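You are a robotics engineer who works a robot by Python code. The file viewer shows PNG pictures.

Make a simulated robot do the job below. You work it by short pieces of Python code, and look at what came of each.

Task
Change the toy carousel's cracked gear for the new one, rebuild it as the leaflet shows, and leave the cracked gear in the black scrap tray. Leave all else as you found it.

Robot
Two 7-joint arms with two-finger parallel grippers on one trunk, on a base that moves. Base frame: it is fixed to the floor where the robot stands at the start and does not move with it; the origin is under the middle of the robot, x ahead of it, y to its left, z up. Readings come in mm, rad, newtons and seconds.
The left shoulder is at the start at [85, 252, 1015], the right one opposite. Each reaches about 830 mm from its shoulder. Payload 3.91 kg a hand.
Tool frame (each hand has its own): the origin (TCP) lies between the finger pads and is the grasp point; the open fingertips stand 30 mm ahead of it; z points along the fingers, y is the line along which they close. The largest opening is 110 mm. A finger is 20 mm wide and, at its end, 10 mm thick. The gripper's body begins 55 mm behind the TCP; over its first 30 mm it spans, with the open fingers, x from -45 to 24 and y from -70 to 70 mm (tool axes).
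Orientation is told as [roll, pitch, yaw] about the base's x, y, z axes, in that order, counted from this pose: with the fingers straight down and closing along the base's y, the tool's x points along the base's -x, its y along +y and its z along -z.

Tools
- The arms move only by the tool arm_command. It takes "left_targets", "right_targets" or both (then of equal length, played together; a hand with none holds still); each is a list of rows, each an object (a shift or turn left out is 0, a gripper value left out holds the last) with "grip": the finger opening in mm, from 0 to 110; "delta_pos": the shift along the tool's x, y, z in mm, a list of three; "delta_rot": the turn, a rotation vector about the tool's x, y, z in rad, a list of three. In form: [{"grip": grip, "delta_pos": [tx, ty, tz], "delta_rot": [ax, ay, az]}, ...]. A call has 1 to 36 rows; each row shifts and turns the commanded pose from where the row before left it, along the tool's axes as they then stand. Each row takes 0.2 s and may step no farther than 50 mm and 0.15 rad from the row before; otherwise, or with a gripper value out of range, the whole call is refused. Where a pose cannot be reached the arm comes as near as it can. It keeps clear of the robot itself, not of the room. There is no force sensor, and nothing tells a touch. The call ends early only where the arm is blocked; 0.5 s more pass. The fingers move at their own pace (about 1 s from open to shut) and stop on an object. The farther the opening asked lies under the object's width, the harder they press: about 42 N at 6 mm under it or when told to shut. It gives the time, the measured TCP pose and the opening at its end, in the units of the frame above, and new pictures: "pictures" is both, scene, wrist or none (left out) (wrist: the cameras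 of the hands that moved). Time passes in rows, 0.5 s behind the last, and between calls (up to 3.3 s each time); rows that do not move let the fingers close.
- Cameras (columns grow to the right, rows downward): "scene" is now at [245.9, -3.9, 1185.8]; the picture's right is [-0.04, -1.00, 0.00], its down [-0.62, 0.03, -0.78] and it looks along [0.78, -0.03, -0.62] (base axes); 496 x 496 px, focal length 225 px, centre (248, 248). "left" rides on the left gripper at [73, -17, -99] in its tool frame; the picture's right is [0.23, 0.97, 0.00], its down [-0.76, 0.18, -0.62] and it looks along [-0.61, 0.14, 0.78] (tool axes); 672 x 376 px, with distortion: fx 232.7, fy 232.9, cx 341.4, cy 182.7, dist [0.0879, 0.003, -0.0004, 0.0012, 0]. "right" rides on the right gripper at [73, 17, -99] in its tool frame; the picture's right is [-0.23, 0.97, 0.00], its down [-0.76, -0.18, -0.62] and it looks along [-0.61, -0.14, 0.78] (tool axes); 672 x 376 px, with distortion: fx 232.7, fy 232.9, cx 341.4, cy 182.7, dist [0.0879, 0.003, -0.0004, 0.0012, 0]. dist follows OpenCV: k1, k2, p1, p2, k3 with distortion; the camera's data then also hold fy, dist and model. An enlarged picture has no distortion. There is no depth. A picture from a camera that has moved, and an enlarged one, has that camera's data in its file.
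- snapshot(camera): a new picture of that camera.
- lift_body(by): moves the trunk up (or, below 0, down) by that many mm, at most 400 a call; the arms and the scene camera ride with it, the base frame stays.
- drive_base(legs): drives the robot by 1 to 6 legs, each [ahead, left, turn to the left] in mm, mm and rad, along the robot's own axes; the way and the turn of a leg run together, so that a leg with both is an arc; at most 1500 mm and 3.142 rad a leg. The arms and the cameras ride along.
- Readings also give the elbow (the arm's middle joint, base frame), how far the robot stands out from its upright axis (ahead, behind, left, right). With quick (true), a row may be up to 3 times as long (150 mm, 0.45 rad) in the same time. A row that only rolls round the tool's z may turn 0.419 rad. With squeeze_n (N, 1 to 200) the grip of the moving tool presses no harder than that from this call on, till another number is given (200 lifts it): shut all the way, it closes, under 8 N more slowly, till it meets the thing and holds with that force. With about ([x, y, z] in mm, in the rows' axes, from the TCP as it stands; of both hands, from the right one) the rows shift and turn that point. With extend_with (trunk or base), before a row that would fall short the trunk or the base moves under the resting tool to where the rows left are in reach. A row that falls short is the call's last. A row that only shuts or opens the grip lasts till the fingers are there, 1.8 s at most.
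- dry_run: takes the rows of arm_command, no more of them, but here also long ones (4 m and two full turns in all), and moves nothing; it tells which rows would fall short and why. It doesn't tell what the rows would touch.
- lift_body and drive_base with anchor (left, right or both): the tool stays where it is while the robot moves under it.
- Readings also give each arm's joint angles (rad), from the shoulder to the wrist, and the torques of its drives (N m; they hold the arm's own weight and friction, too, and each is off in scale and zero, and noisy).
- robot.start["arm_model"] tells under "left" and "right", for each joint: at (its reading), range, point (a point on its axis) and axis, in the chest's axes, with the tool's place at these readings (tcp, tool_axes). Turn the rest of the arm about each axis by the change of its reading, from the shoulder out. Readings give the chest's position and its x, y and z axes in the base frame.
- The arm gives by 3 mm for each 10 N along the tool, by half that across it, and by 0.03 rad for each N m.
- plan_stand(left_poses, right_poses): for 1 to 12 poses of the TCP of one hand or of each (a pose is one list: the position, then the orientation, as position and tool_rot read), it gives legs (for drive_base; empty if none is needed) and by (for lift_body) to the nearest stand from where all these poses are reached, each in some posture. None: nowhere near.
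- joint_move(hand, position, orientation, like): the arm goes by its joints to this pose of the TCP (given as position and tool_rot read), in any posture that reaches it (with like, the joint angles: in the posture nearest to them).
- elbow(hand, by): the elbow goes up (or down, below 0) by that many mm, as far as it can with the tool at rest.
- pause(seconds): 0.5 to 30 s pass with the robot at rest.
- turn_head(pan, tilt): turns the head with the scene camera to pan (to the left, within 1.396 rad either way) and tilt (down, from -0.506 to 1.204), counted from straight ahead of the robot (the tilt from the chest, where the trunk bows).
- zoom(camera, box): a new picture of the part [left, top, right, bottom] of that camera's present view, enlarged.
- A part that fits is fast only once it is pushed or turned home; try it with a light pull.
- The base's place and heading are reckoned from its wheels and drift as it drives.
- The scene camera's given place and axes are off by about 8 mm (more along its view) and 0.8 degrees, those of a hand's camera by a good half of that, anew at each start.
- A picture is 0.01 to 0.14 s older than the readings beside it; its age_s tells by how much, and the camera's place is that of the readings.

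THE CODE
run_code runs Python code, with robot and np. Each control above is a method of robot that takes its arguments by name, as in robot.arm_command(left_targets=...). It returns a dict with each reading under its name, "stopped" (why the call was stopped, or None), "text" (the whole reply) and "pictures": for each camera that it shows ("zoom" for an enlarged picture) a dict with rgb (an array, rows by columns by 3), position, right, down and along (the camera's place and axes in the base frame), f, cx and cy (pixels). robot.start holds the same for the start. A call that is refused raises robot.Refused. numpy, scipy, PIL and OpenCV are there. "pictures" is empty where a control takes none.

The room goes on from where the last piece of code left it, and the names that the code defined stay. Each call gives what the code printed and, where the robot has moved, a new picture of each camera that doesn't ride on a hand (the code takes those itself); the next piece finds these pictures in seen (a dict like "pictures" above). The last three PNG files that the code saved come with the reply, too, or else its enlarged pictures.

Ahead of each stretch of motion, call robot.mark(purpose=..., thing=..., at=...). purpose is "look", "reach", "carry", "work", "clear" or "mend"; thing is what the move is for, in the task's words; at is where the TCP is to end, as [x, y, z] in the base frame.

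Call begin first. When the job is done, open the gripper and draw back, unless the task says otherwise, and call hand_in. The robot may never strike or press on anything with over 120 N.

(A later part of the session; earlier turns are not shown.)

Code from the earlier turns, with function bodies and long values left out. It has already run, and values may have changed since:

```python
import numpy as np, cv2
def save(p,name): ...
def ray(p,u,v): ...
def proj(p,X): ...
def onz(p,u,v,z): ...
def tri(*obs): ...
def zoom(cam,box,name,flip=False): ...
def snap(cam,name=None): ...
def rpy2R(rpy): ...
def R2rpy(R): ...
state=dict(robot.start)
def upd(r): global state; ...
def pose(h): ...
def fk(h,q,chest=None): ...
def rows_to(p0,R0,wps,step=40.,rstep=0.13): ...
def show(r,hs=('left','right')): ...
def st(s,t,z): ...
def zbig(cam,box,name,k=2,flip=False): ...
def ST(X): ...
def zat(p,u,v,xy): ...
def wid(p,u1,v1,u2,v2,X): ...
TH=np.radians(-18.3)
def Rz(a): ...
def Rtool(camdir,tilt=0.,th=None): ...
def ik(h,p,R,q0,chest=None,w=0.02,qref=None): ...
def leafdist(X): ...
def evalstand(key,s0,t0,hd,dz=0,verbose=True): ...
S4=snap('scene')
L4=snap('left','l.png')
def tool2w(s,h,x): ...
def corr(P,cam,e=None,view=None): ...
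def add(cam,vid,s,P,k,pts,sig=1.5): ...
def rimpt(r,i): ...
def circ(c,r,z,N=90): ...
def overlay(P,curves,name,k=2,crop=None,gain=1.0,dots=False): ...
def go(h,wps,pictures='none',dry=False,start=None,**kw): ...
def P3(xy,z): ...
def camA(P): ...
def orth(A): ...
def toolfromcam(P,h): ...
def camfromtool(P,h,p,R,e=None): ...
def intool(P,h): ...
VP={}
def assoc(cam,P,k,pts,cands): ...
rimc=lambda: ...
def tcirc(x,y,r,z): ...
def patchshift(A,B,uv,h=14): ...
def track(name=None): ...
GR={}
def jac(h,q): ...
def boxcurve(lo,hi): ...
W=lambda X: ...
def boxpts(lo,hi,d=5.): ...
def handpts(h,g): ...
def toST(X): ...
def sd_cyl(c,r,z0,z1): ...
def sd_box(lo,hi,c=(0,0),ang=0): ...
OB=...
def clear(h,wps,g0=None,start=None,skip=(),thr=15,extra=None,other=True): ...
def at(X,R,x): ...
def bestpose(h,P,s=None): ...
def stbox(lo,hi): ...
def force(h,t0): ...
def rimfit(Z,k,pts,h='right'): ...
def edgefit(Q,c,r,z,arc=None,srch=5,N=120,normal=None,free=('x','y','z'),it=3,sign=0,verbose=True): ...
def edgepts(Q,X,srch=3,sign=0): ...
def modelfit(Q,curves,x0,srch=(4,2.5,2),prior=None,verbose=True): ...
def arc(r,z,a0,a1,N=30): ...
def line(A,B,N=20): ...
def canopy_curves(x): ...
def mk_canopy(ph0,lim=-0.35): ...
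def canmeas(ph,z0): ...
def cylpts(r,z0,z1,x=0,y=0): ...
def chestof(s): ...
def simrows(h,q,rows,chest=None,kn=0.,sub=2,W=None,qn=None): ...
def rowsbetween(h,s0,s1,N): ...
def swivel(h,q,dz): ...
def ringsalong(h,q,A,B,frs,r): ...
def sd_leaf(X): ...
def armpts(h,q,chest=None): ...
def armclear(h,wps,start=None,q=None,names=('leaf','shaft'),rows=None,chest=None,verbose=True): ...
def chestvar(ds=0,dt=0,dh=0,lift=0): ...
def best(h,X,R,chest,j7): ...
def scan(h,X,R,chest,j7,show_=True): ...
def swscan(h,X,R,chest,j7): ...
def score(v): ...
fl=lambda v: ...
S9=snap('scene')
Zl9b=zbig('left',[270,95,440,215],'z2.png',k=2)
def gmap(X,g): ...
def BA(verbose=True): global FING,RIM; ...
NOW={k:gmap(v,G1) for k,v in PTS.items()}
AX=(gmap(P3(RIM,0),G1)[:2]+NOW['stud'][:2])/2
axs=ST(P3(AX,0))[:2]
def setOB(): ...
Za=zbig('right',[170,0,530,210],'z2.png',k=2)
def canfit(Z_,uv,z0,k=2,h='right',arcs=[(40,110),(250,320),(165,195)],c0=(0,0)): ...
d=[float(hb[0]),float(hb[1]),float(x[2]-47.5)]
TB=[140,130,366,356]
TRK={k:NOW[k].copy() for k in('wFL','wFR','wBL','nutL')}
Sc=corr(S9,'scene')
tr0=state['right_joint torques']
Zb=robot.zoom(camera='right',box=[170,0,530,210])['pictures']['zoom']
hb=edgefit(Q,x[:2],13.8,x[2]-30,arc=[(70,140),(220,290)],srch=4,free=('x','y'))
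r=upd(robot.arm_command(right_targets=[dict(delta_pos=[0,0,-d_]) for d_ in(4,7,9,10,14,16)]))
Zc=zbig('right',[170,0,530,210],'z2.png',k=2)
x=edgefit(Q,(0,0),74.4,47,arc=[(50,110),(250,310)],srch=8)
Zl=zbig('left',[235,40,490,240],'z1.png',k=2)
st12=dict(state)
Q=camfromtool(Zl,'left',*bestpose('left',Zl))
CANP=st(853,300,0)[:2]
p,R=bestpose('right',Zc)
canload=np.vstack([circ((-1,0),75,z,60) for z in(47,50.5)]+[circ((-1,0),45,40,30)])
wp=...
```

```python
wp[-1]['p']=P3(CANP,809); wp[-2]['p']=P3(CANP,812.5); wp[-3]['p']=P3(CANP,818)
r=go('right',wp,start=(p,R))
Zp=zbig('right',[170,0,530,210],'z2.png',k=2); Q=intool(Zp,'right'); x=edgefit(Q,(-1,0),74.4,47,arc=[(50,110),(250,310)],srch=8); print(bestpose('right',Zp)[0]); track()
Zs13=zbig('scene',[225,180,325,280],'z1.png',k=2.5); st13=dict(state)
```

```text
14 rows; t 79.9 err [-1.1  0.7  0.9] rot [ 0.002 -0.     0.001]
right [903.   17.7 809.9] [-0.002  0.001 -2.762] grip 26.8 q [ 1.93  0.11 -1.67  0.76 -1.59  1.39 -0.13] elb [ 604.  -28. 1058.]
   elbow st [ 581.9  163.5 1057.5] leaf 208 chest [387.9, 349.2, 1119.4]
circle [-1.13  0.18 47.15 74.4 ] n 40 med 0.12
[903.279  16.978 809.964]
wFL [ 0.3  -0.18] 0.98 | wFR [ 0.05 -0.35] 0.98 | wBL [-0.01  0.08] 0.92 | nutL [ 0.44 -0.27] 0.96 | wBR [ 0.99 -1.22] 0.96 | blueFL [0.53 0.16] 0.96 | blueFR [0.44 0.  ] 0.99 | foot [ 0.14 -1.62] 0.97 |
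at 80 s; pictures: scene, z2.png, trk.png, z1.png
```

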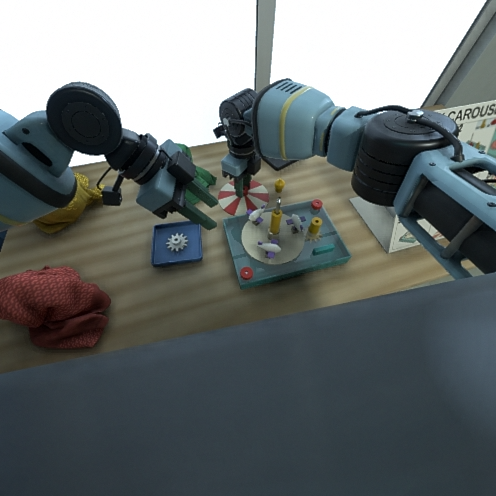

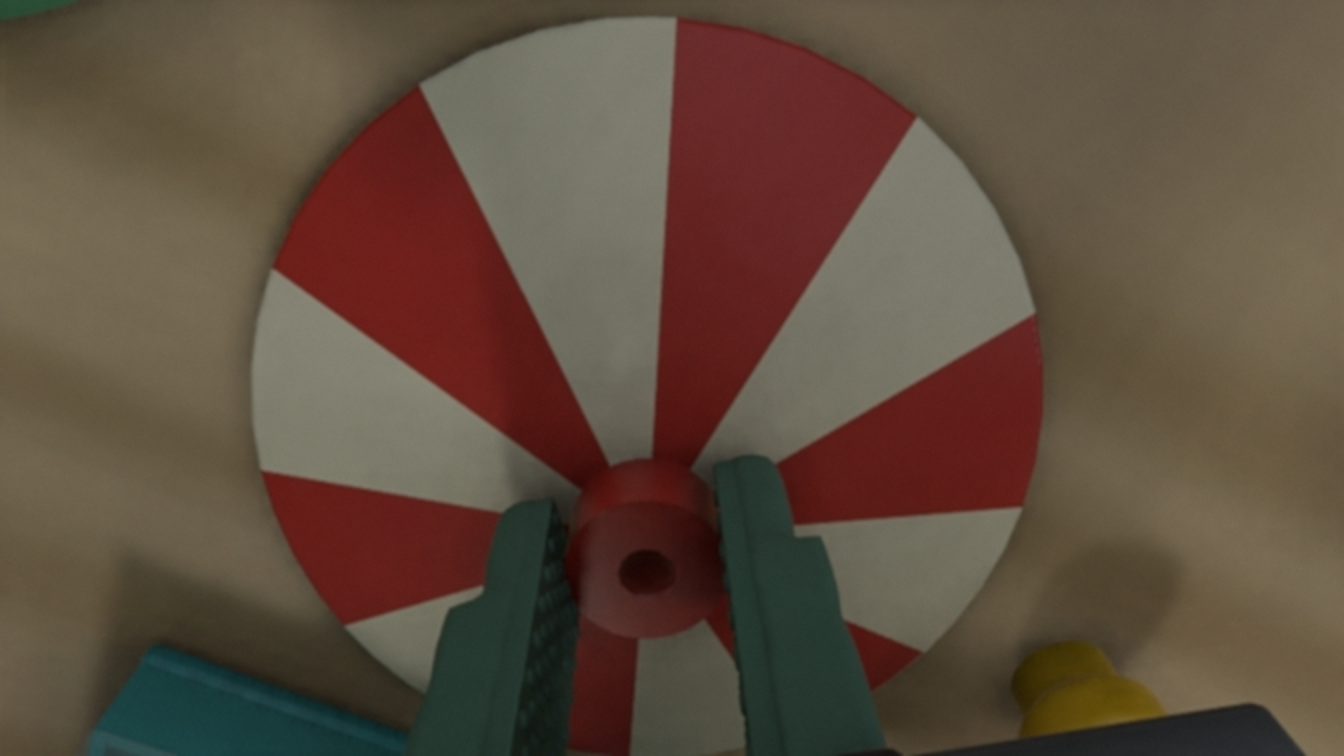

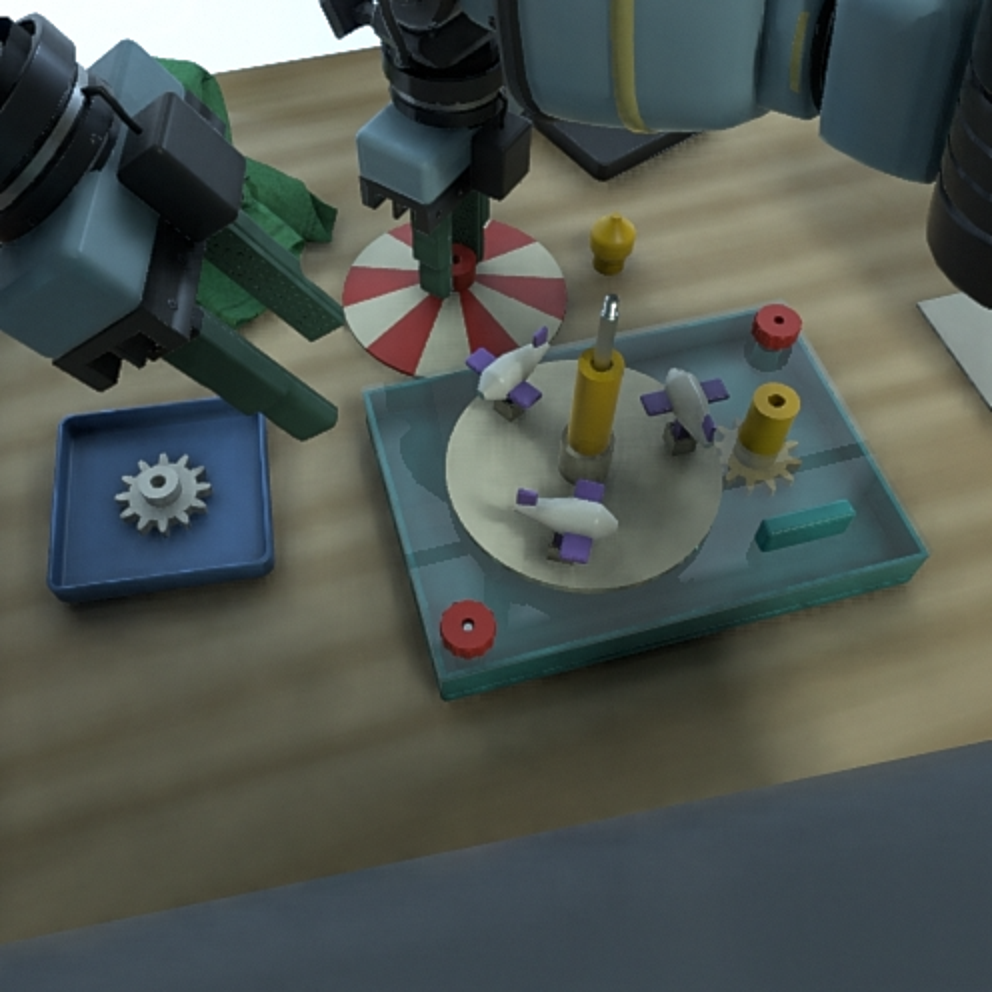

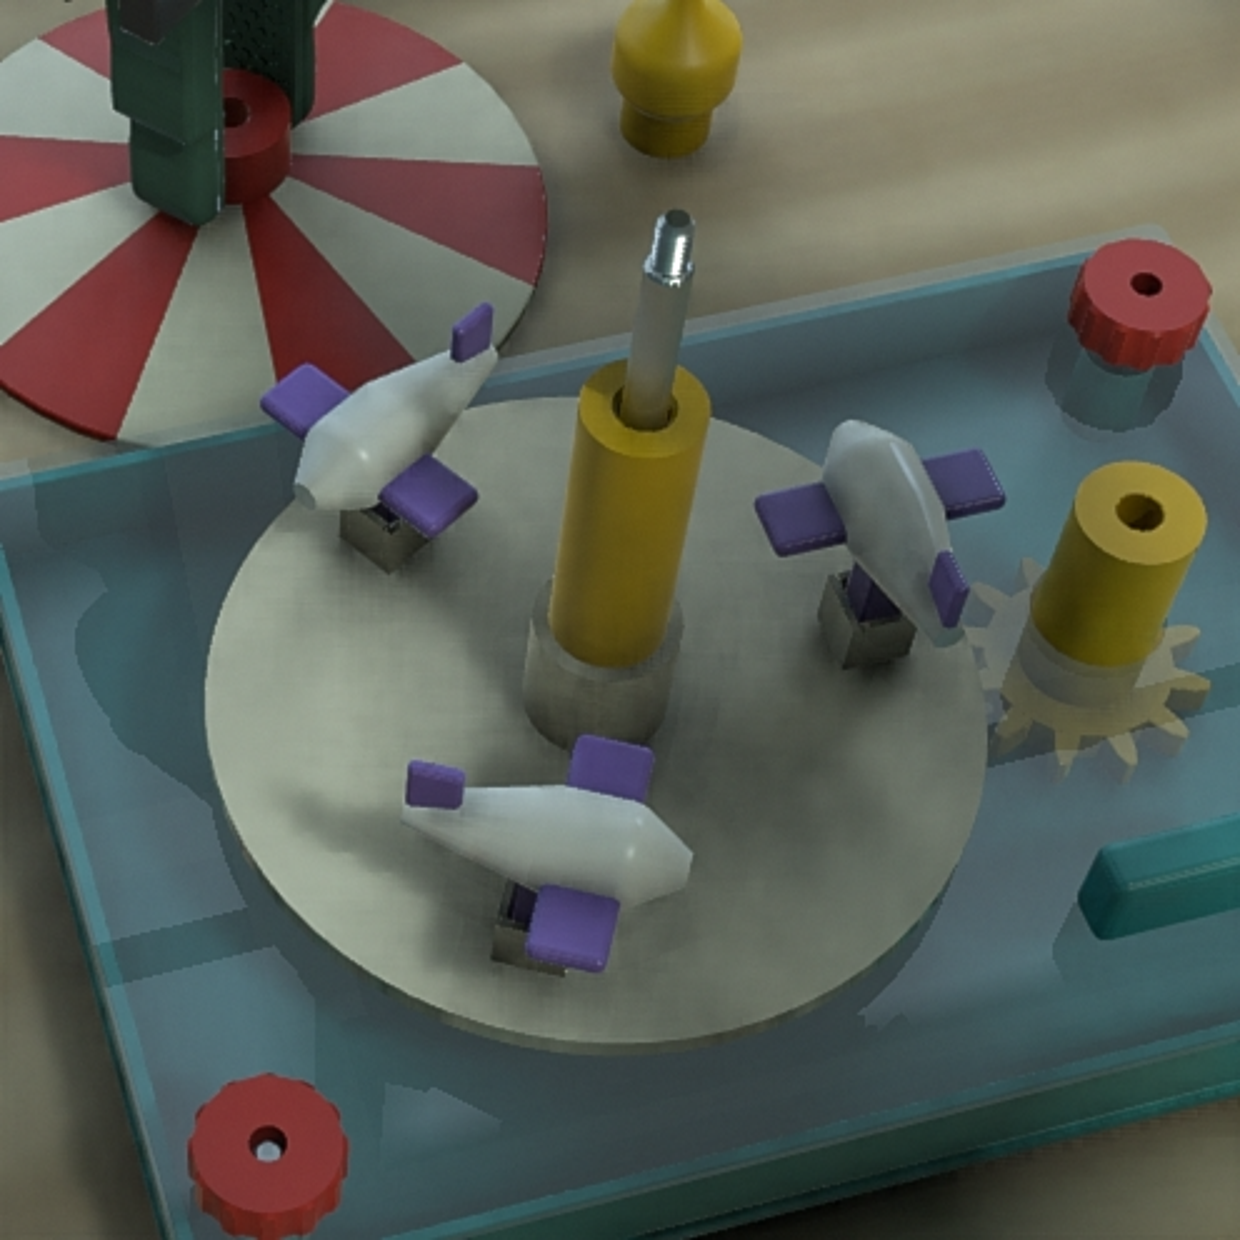

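```python
GR['canopy']['park']=bestpose('right',Zp); OB['canopyP']=sd_cyl(ST(GR['canopy']['park'][0])[:2],76,758,772); OB['canhubP']=sd_cyl(ST(GR['canopy']['park'][0])[:2],15,758,795)
QS=corr(Zs13,'scene'); QL=camfromtool(Zl9b,'left',*VP[('left',9)])
for nm,a_,b_ in(('w0 tail',(575,739),(499,213)),('w0 nose',(654,750),(480,243)),('w1 nose',(433,530),(773,204)),('w1 tail',(476,493),(800,240)),('tail0',(405,812),(438,112)),('nose1',(305,493),(864,150)),('fin0',(412,763),(436,130)),('out0',(530,960),(255,165)),('out1',(263,404),(1044,186)),('stud',(677,218),(594,748))):
    X,e=tri((QS,a_[0]/2.5,a_[1]/2.5),(QL,b_[0]/2,b_[1]/2)); Y=ST(X); d=Y[:2]-axs; print(nm,d.round(1),'z',Y[2],'r',np.hypot(*d).round(1),'phi',np.degrees(np.arctan2(d[1],d[0])).round(1),e)
for nm,uv in(('w2a',(756,500)),('w2b',(780,553))):
    Y=ST(onz(QS,uv[0]/2.5,uv[1]/2.5,838)); d=Y[:2]-axs; print(nm,d.round(1),np.degrees(np.arctan2(d[1],d[0])).round(1))
```

```text
w0 tail [-28.8  17.6] z 837.7 r 33.8 phi 148.6 [0.1, 0.1]
w0 nose [-34.6   5. ] z 837.3 r 35.0 phi 171.8 [0.2, 0.2]
w1 nose [22.4 27.2] z 837.5 r 35.2 phi 50.5 [0.1, 0.1]
w1 tail [27.7 17.1] z 838.4 r 32.6 phi 31.7 [0.0, 0.0]
tail0 [-34.6  50.9] z 838.2 r 61.5 phi 124.2 [0.5, 0.5]
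nose1 [36.6 47.6] z 838.4 r 60.0 phi 52.4 [0.1, 0.1]
fin0 [-32.   50.2] z 844.0 r 59.5 phi 122.5 [2.7, 2.7]
out0 [-69.9  40.2] z 843.2 r 80.6 phi 150.1 [1.8, 1.8]
out1 [63.  47.8] z 839.8 r 79.1 phi 37.2 [3.7, 3.7]
stud [0.2 0. ] z 933.1 r 0.2 phi 0.0 [0.3, 0.3]
w2a [ 11.7 -32.5] -70.2
w2b [ -1.1 -32.2] -92.0
at 80 s; pictures: none, as the robot has not moved
```

```python
def sd_plane(c,ang,z0=804.):
    A=Rz(np.radians(ang)); wing=sd_box([32.5,-4.5,z0+32],[79,10.5,z0+36.5]); fin=sd_box([52,-32,z0+36],[57,-21,z0+51]); sock=sd_box([48,-7,z0],[62,7,z0+30])
    def f(X):
        Y=(X-[c[0],c[1],0])@A; y=np.clip(Y[:,1],-31,21); rr=np.interp(y,[-31,-5,10,21],[4,9.8,9.8,4.5])
        fus=np.sqrt((Y[:,0]-54.5)**2+(Y[:,1]-y)**2+(Y[:,2]-z0-34.5)**2)-rr
        return np.minimum.reduce([wing(Y),fin(Y),sock(Y),fus])
    return f
for k_,an in enumerate((155,35,275)): OB['plane%d'%k_]=sd_plane(axs,an)
OB['sleeve']=sd_cyl(axs,11,828,888.5); OB['plat']=sd_cyl(axs,75,799,804); OB['hub']=sd_cyl(axs,13.5,800,828)
def pad(rows,N): return rows+[dict(delta_pos=[0,0,0])]*(N-len(rows))
def lead(rows,N): return [dict(delta_pos=[0,0,0])]*(N-len(rows))+rows
NR=NOW['nutR'][:2]; NL=NOW['nutL'][:2]
pr,Rr_=GR['canopy']['park']; pr=pr-[0,0,1]
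wr=[dict(p=pr+[0,0,12],n=1),dict(p=pr+[0,0,50],R=Rtool(34),n=1),dict(p=st(835,270,895),R=Rtool(0),n=4),dict(p=st(790,205,905),R=Rtool(-50),n=6),dict(p=st(742,145,895),R=Rtool(-100),n=6),dict(p=P3(NR,875),R=Rtool(-124),n=3),dict(p=P3(NR,853),n=2)]
wr[2]['grip']=40
clear('right',wr,start=(pr,Rr_),g0=40,thr=20); qr=armclear('right',wr,start=(pr,Rr_))
Rs=Rtool(110,40); GS=P3(AX,871); pl,Rl=bestpose('left',Zl,st12)
pre=at(GS,Rs,[0,0,19])-Rs[:,2]*42
wl=[dict(p=pre-Rs[:,2]*20,R=Rs,grip=40,n=6),dict(p=pre,n=2)]
clear('left',wl+[dict(p=at(GS,Rs,[0,0,19]),step=10)],start=(pl,Rl),thr=20); ql=armclear('left',wl,start=(pl,Rl))
Rh=Rtool(155,40); GH=P3(AX,821.5)
sv=OB.pop('sleeve'); clear('left',[dict(p=at(GH,Rh,[0,0,19]),step=8)],start=(at(GH,Rh,[0,0,19])-Rh[:,2]*70,Rh),g0=37,thr=20,other=False); OB['sleeve']=sv
```

```text
23 rows; close: {('finger', 'canhubP'): (4.9, 0), ('finger', 'canopyP'): (12.9, 0), ('finger', 'nutR'): (14.5, 22)}
arm clear {'leaf': (25, 22), 'shaft': (63, 0), 'left': (165, 1)} min joint margins [0.87 0.52 0.87 0.75 1.25 0.49 0.13] end q [ 2.03  0.82 -1.69  1.61 -1.61  1.41  2.87] elb [ 480.  -44. 1094.]
13 rows; close: {('finger', 'sleeve'): (9.0, 12), ('finger', 'shaft'): (16.0, 12), ('finger', 'plane1'): (16.2, 12)}
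arm clear {'leaf': (385, 7), 'shaft': (158, 7), 'right': (121, 7)} min joint margins [1.22 0.66 1.24 0.55 1.3  0.75 2.52] end q [ 1.71  0.25 -1.33  1.91  0.97 -1.19  0.47] elb [612. 730. 997.]
9 rows; close: {('finger', 'plat'): (2.6, 8), ('finger', 'hub'): (4.9, 7), ('finger', 'plane1'): (6.5, 7), ('finger', 'plane0'): (7.3, 8), ('finger', 'plane2'): (8.9, 8), ('body', 'shaft'): (9.3, 8), ('body', 'plane0'): (11.8, 8), ('finger', 'base'): (14.1, 8), ('finger', 'shaft'): (14.4, 6)}
at 80 s; pictures: none, as the robot has not moved
```

```python
Zq=robot.zoom(camera='scene',box=[340,85,496,260])['pictures']['zoom']
robot.mark(purpose='clear',thing='canopy',at=fl(pr+[0,0,50]))
r=upd(robot.arm_command(right_targets=[dict(grip=40)]))
Z0=robot.zoom(camera='right',box=[170,0,530,210])['pictures']['zoom']; x=edgefit(intool(Z0,'right'),(-1,0),74.4,47,arc=[(50,110),(250,310)],srch=8); GR['canopy']['parkpic']=Z0; GR['canopy']['parkrel']=x
Rr,_,_=rows_to(pr,Rr_,wr); Lr,_,_=rows_to(pl,Rl,wl); Lr=lead(Lr,len(Rr))
print(robot.dry_run(left_targets=Lr,right_targets=Rr)['text'])
robot.mark(purpose='reach',thing='sleeve (left hand) and far red nut (right hand)',at=fl(at(GS,Rs,[0,0,19])))
r=upd(robot.arm_command(left_targets=Lr,right_targets=Rr)); show(r); st14=dict(state)
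Zl=zbig('left',[200,40,480,240],'z1.png',k=2); Zr=zbig('right',[220,40,470,220],'z2.png',k=2); Zq=zbig('scene',[290,85,496,291],'z3.png',k=2)
print(pose('left')[0]-pre,pose('right')[0]-P3(NR,853))
```

```text
circle [-1.37  0.25 44.92 74.4 ] n 40 med 0.16
every row is in reach
left [719.6  92.9 916.7] [ 0.006 -0.698 -1.543] grip 39.8 q [ 1.71  0.26 -1.33  1.92  0.97 -1.19  0.47] elb [809. 500. 995.]
right [ 735.4 -103.7  852.5] [ 0.001 -0.003  0.656] grip 39.7 q [ 2.08  0.81 -1.76  1.61 -1.58  1.38  2.88] elb [ 444. -191. 1102.]
[-0.523  0.439 -1.029] [ 0.564  0.512 -0.5  ]
at 86 s; pictures: scene, z1.png, z2.png, z3.png
```

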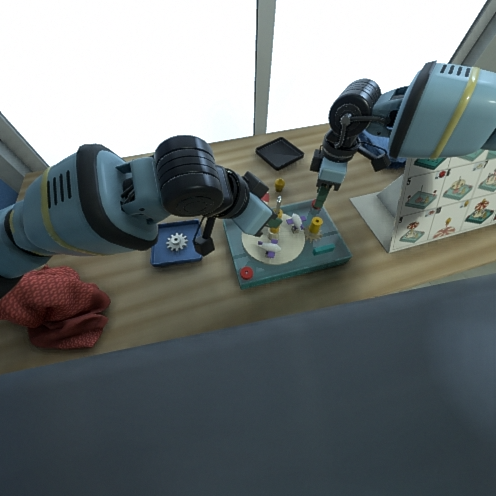

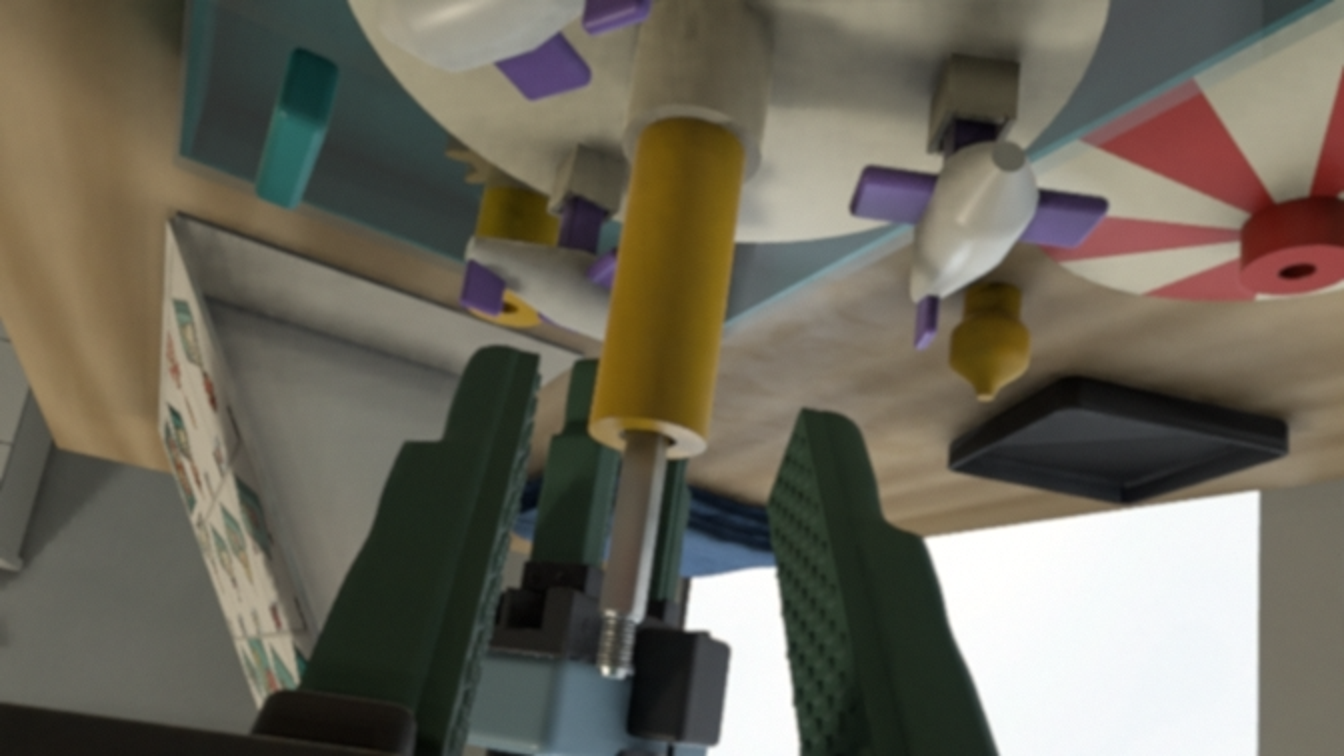

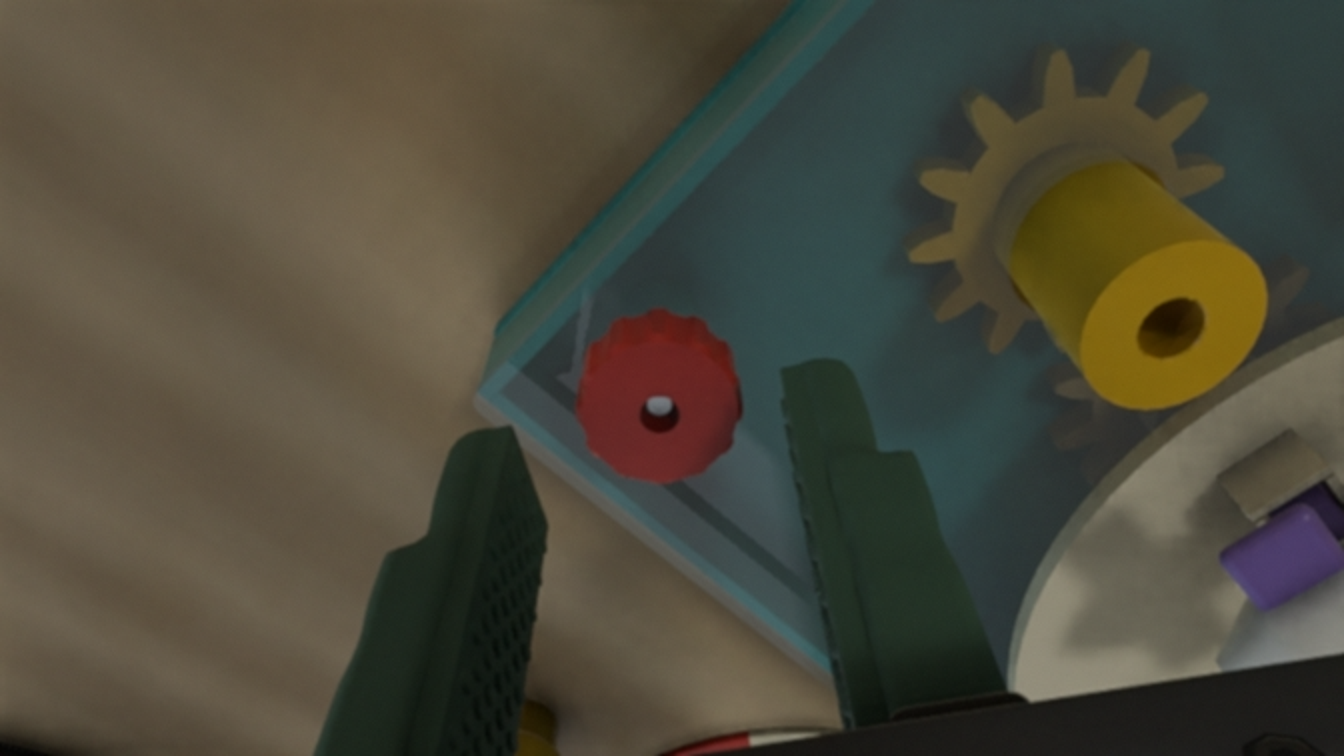

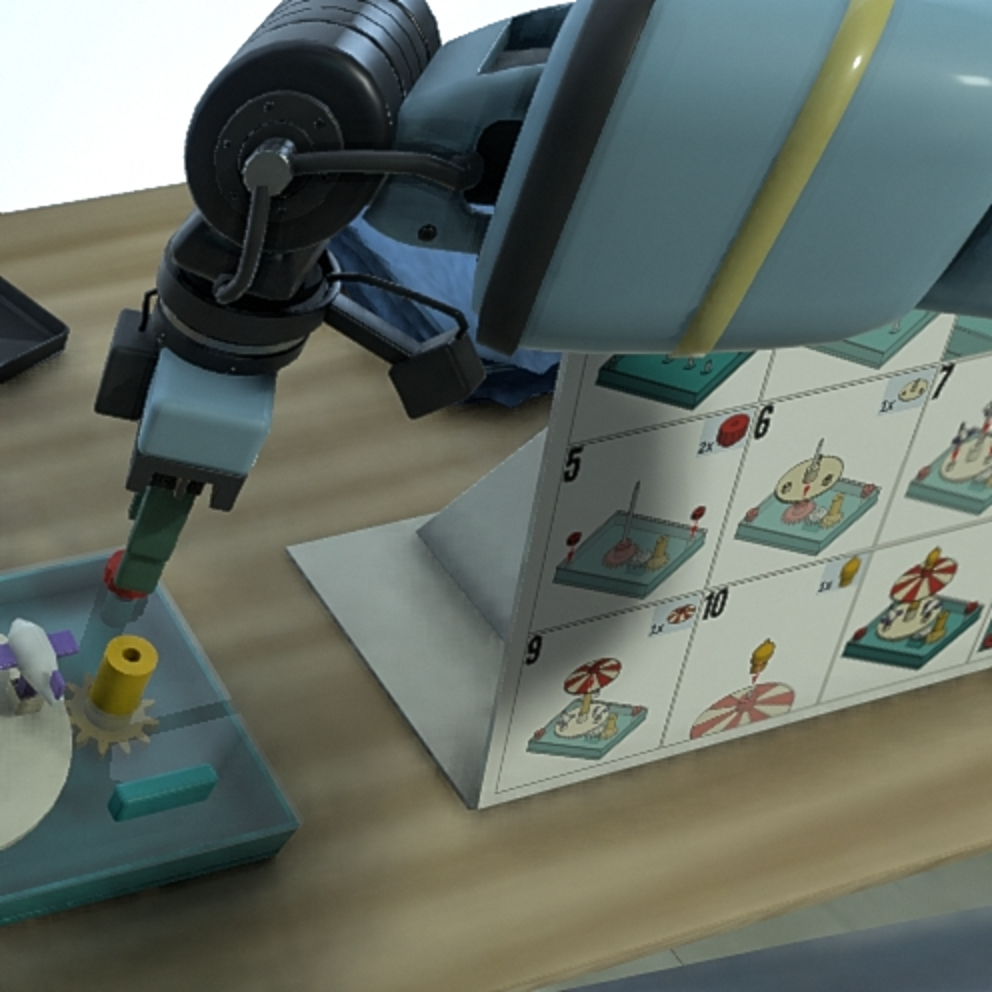

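```python
def sil(Q,c,r,z0,z1,N=25,tilt=(0,0)):
    o=np.array(Q['position'])[:2]; d=np.array(c[:2])-o; L=np.linalg.norm(d); u_=d/L; v_=np.array([-u_[1],u_[0]]); s_=r/L; out=[]
    for sg_ in(1,-1):
        q=np.array(c[:2])+r*(sg_*v_*np.sqrt(1-s_*s_)-u_*s_); zm=(z0+z1)/2
        out.append(line([q[0]+tilt[0]*(z0-zm),q[1]+tilt[1]*(z0-zm),z0],[q[0]+tilt[0]*(z1-zm),q[1]+tilt[1]*(z1-zm),z1],N))
    return out
def warc(c,r,z,a0,a1,N=30): return arc(r,z,a0+np.degrees(TH),a1+np.degrees(TH),N)+[c[0],c[1],0]
p,R=bestpose('left',Zl); Q=camfromtool(Zl,'left',p,R); yv=R[:2,1]; av=np.array([np.cos(TH+np.radians(110)),np.sin(TH+np.radians(110))])
xs=modelfit(Q,lambda x:sil(Q,AX+yv*x[0],x[1],835,884),[0,10.7],srch=(7,3,2))
xh=modelfit(Q,lambda x:sil(Q,AX+yv*x[0],x[1],895,918),[0,4],srch=(6,3,2))
xt=modelfit(Q,lambda x:[warc(AX+yv*xs[0],xs[1],x[0],50,170)],[888],srch=(6,3,2))
xb=modelfit(Q,lambda x:[warc(AX+yv*xs[0],xs[1],x[0],60,160)],[828],srch=(6,3,2))
overlay(Q,sil(Q,AX+yv*xs[0],xs[1],828,888)+[circ(AX+yv*xs[0],xs[1],xt[0]),circ(AX+yv*xs[0],xs[1],xb[0]),circ(AX+yv*xh[0],2,933),circ(AX+yv*xh[0],4,922.4)],'z1.png',dots=True)
```

```text
fit [-0.31  10.835] +- [0.031 0.031] n 47 med 0.45
fit [0.036 4.05 ] +- [0.02 0.02] n 44 med 0.1
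fit [889.253] +- [0.027] n 30 med 0.19
fit [829.534] +- [0.029] n 30 med 0.17
at 86 s; pictures: z1.png
```

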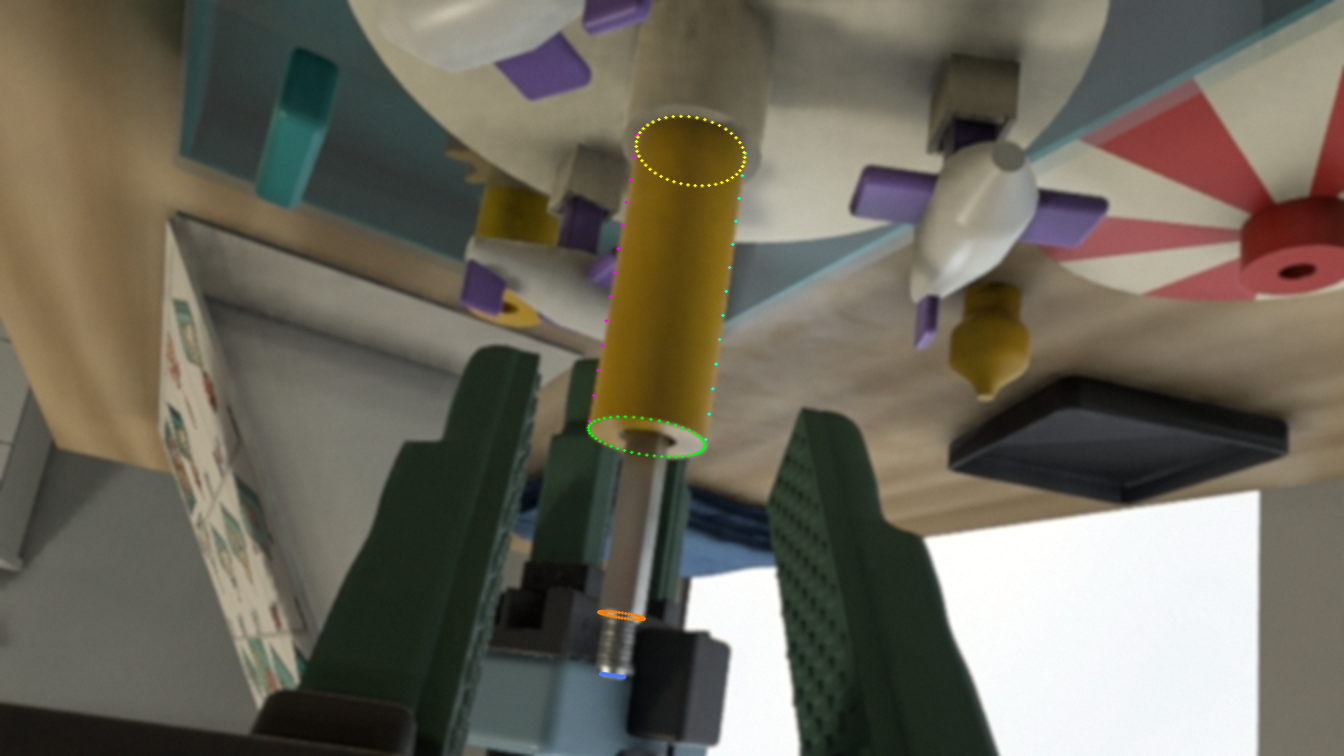

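```python
tg=at(GS,Rs,[0,0,19])
robot.mark(purpose='reach',thing='sleeve',at=fl(tg))
r=go('left',[dict(p=tg-Rs[:,2]*12,R=Rs,grip=32,n=2),dict(p=tg,n=1)],start=(p,R))
Z0=robot.zoom(camera='left',box=[200,40,480,240])['pictures']['zoom']; p,R=bestpose('left',Z0); Q=camfromtool(Z0,'left',p,R)
xh=modelfit(Q,lambda x:sil(Q,AX+yv*x[0],x[1],832,850),[0,10.8],srch=(7,3,2)); e=R.T@(P3(AX+yv*xh[0],871)-p); print('sleeve in tool',e)
assert abs(e[1])<3
rows=([dict(delta_pos=[0,float(e[1]),0],grip=0)] if abs(e[1])>0.6 else [])+[dict(grip=0)]
r=upd(robot.arm_command(left_targets=rows)); show(r,('left',)); tl0=state['left_joint torques']
Z1_=zbig('left',[200,40,480,240],'z1.png',k=2); p,R=bestpose('left',Z1_); GR['sleeve']=dict(pose=(p,R),pic=Z1_); print(R.T@(P3(AX,871)-p))
robot.mark(purpose='carry',thing='sleeve',at=fl(at(st(525,270,801.6),Rtool(115,40),[0,0,19])))
up=R.T@np.array([0,0,1.])
r=upd(robot.arm_command(left_targets=[dict(delta_pos=fl(up*d_)) for d_ in(6,12,18,20,20,20,22)])); show(r,('left',))
Z2_=zbig('left',[200,40,480,240],'z2.png',k=2); track(); st15=dict(state)
```

```text
3 rows; t 86.7 err [-0.5  0.4  0.5] rot [0.004 0.002 0.   ]
left [720.4  65.9 886.1] [-0.003 -0.694 -1.539] grip 32.3 q [ 1.67  0.18 -1.36  1.79  0.92 -1.13  0.44] elb [802. 478. 980.]
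   elbow st [610.9 705.4 980.4] leaf 699 chest [389.1, 349.5, 1115.0]
fit [ 0.659 10.764] +- [0.017 0.017] n 48 med 0.16
sleeve in tool [ 0.617  0.964 18.998]
left [721.6  65.3 885.6] [-0.003 -0.694 -1.539] grip 20.6 q [ 1.67  0.18 -1.36  1.79  0.93 -1.13  0.43] elb [801. 480. 981.]
[ 0.815 -0.159 17.962]
left [ 720.3   66.6 1004.1] [-0.005 -0.697 -1.538] grip 20.6 q [ 1.86  0.15 -1.22  1.82  1.12 -1.3   0.46] elb [ 814.  459. 1044.]
wFL [0.11 0.26] 0.98 | wFR [-1.06 -0.2 ] 0.84 | wBL [-0.75  0.64] 0.91 | nutL [0.36 0.3 ] 0.97 | blueFL [0.78 0.54] 0.98 | blueFR [ 0.74 -0.18] 0.99 | foot [ 0.63 -1.34] 0.99 |
at 89 s; pictures: scene, z1.png, z2.png, trk.png
```

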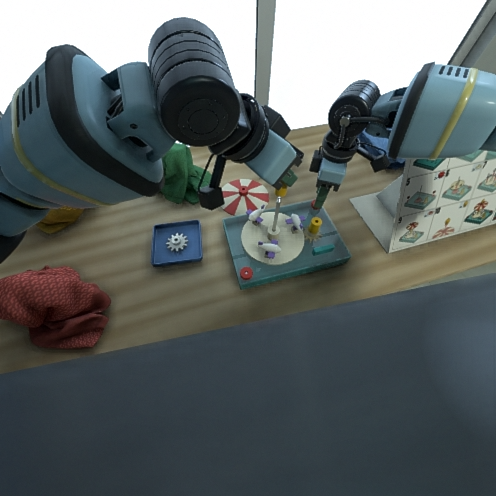

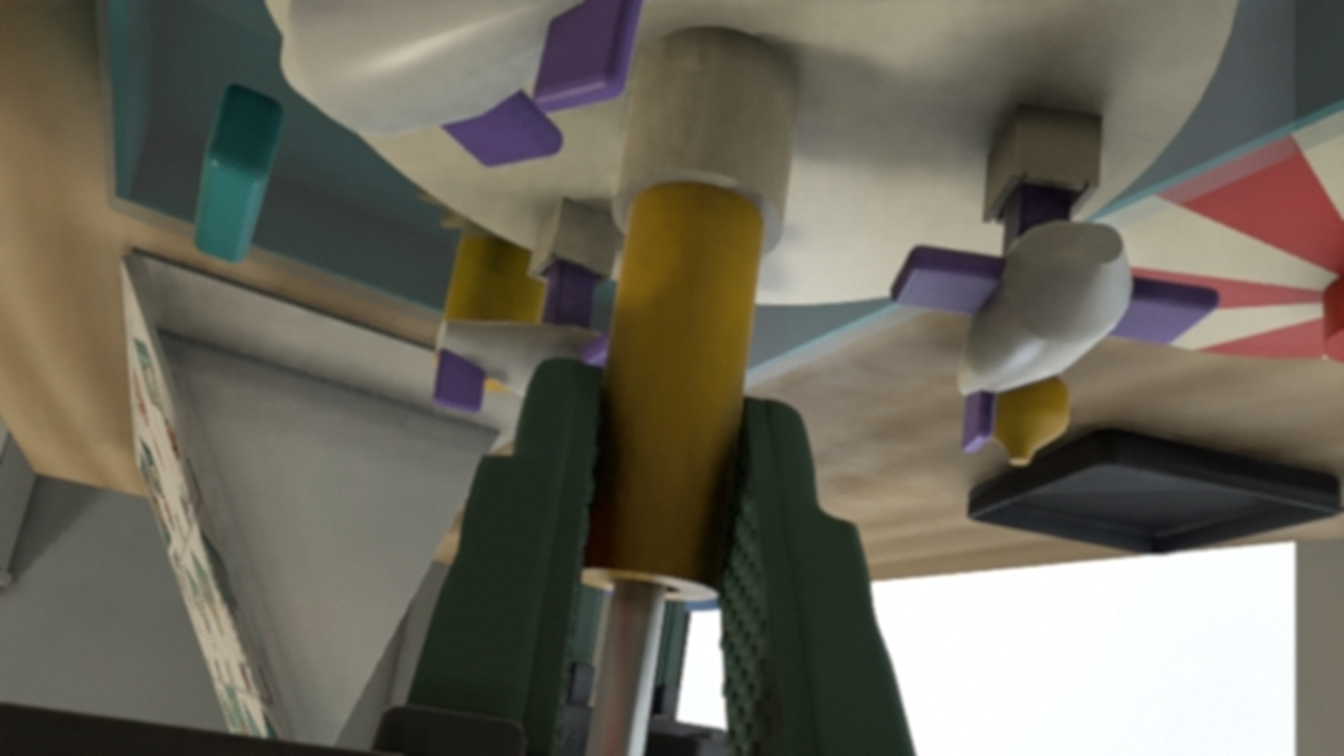

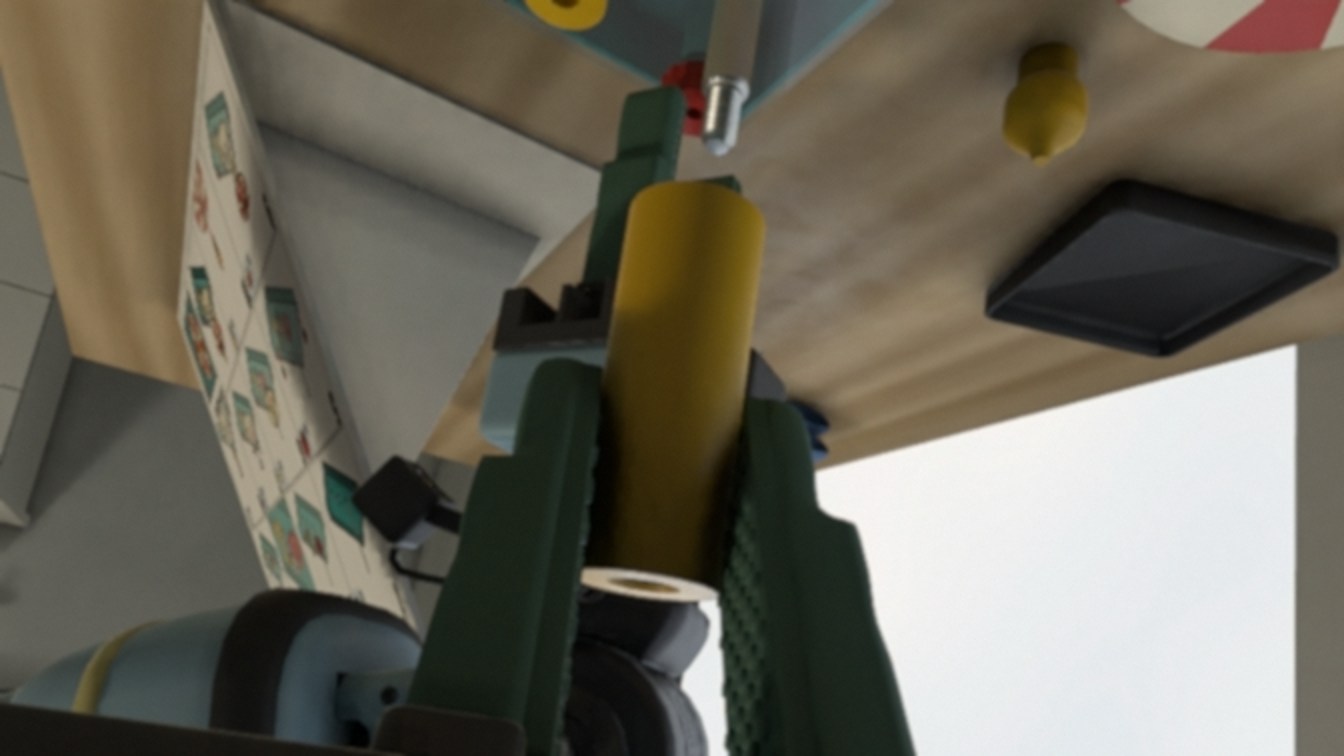

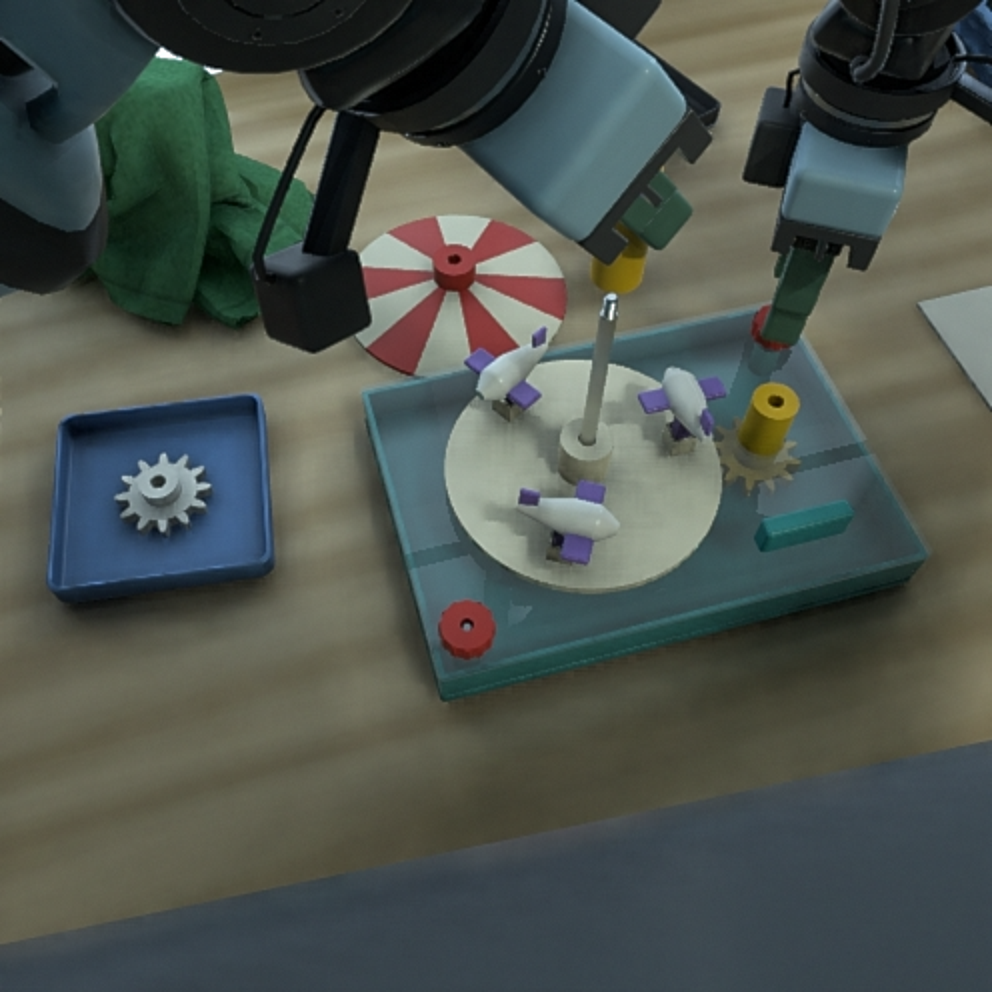

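```python
OB.pop('sleeve'); p,R=bestpose('left',Z2_); gp=np.array([0.8,-0.1,18.0]); Rk=Rtool(100,40)
SLP=st(528,275,0)[:2]
p1,R1_=GR['sleeve']['pose']; slload=(cylpts(11,829,889,*AX)-p1)@R1_
T=lambda s,t,z,R_:dict(p=at(st(s,t,z),R_,gp),R=R_)
wp=[{**T(620,277,985,Rtool(107,40)),'n':2},{**T(560,276,935,Rtool(103,40)),'n':2},{**T(532,275,875,Rk),'n':2},{**T(528,275,830,Rk),'n':1},{**T(528,275,812,Rk),'n':1},{**T(528,275,804,Rk),'n':1},{**T(528,275,800,Rk),'n':1}]
clear('left',wp,start=(p,R),extra=slload,thr=25); armclear('left',wp,start=(p,R)); go('left',wp,start=(p,R),dry=True)
```

```text
10 rows; close: {('load', 'table'): (-2.0, 9), ('load', 'shaft'): (12.8, 0), ('finger', 'base'): (19.3, 9), ('finger', 'table'): (24.9, 9)}
arm clear {'leaf': (376, 9), 'shaft': (161, 8), 'right': (223, 0)} min joint margins [1.12 0.53 0.98 0.41 1.75 0.68 2.39] end q [ 1.52  0.17 -1.58  2.03  0.67 -1.11  0.58] elb [583. 703. 933.]
DRY 10 every row is in reach
at 89 s; pictures: scene
```

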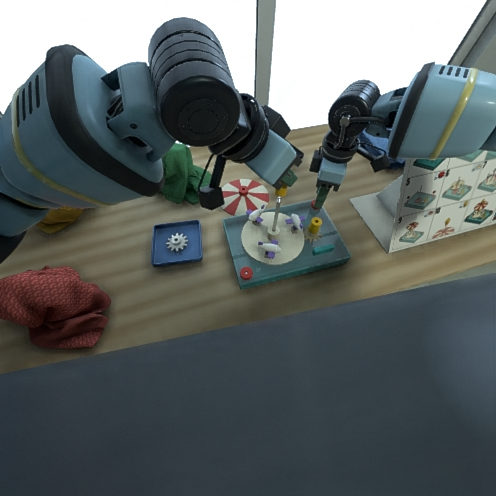

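```python
r=go('left',wp,start=(p,R))
Zp=zbig('left',[200,40,480,240],'z2.png',k=2); pk,Rk_=bestpose('left',Zp); print('sleeve bottom z',(pk+Rk_@(R1_.T@(P3(AX,829)-p1)))[2], 'axis tilt',(Rk_@R1_.T)[:,2].round(4))
Zx=zbig('scene',[240,240,330,330],'z1.png',k=2)
```

```text
10 rows; t 91.6 err [ 1.1 -1.5  1.4] rot [-0.005  0.002 -0.003]
left [590.4 104.6 815.7] [-0.001 -0.703 -1.718] grip 20.6 q [ 1.52  0.17 -1.57  2.02  0.67 -1.11  0.56] elb [774. 486. 935.]
   elbow st [582.1 704.7 934.7] leaf 698 chest [388.5, 349.3, 1119.5]
sleeve bottom z 759.5821494812167 axis tilt [0.    0.009 1.   ]
at 92 s; pictures: scene, z2.png, z1.png
```

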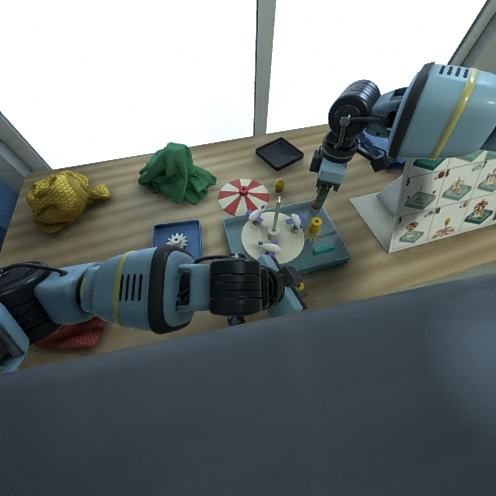

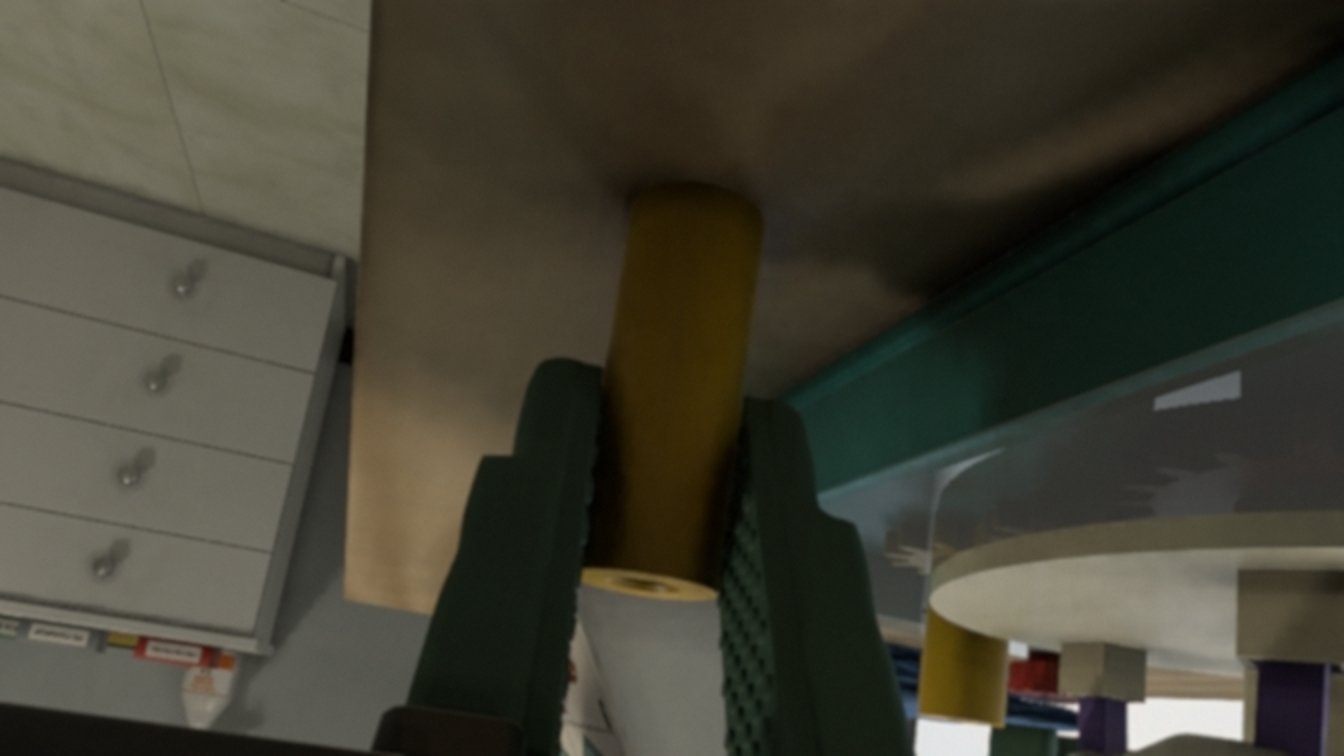

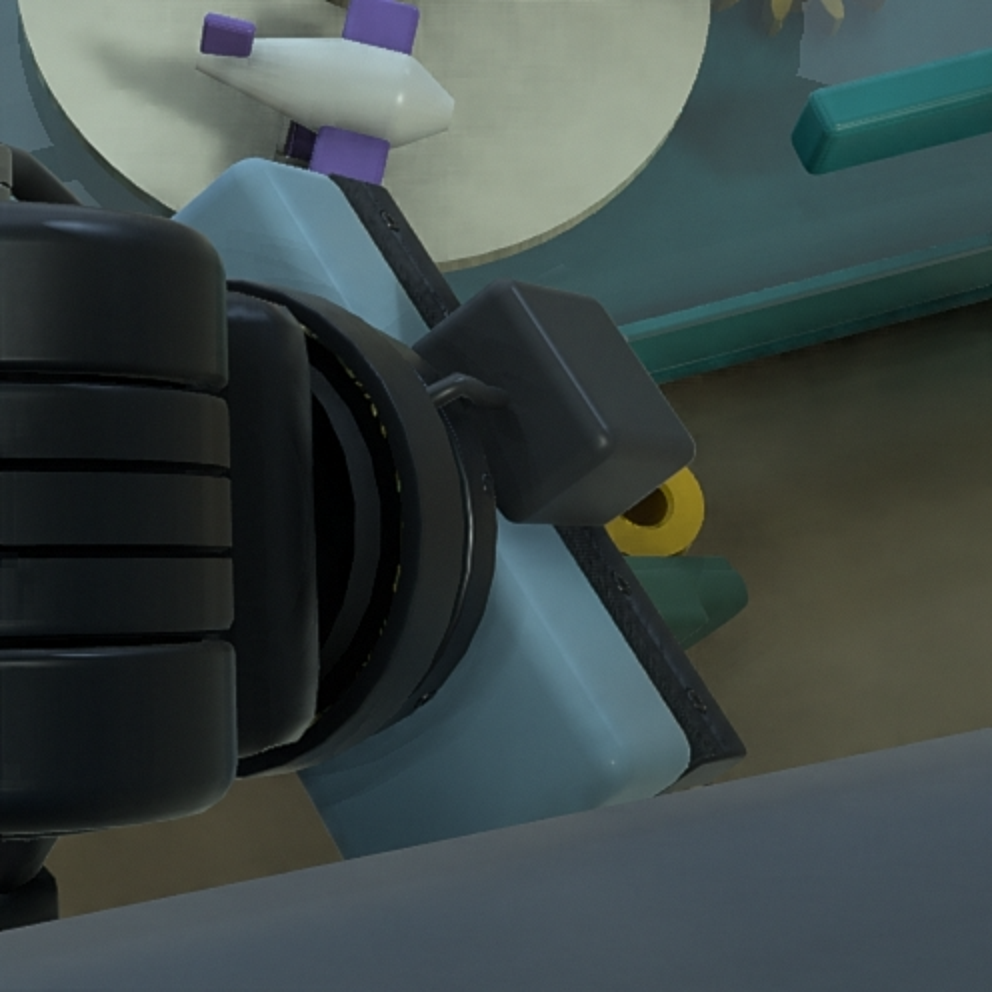

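```python
GR['sleeve']['park']=(pk,Rk_); GR['sleeve']['parkpic']=Zp
slw=pk+Rk_@(R1_.T@(P3(AX,859)-p1)); OB['sleeveP']=sd_cyl(ST(slw)[:2],11,759,820); GR['sleeve']['parkxy']=slw[:2]; print(ST(slw))
Rh=Rtool(155,40); GH=P3(AX,821.5); tgH=at(GH,Rh,[0,0,19]); p0=pk-[0,0,1.4]
wp=[dict(p=p0-Rk[:,2]*18,R=Rk,n=1),dict(p=p0-Rk[:,2]*50,n=1),dict(p=st(555,322,900),R=Rtool(120,40),n=3),dict(p=tgH-Rh[:,2]*85,R=Rh,n=5),dict(p=tgH-Rh[:,2]*50,n=2)]
clear('left',wp,start=(p0,Rk_),g0=37,thr=20); q=armclear('left',wp,start=(p0,Rk_),names=('shaft','red','sleeveP')); go('left',wp,start=(p0,Rk_),dry=True)
print(tri((corr(S4,'scene'),55,232),(L4,425,105)) )
```

```text
[529.8 273.9 789.6]
12 rows; close: {('finger', 'sleeveP'): (7.3, 0), ('finger', 'plane0'): (8.3, 10), ('finger', 'base'): (12.0, 0)}
arm clear {'shaft': (137, 11), 'red': (53, 0), 'sleeveP': (161, 0), 'right': (190, 11)} min joint margins [1.37 0.37 1.01 0.3  2.13 0.19 1.68] end q [ 1.56 -0.02 -1.43  1.88  0.41 -1.71  1.3 ] elb [586. 640. 950.]
DRY 12 every row is in reach
(array([765.4, 439.1, 976.1]), [7.4, 7.4])
at 92 s; pictures: scene
```

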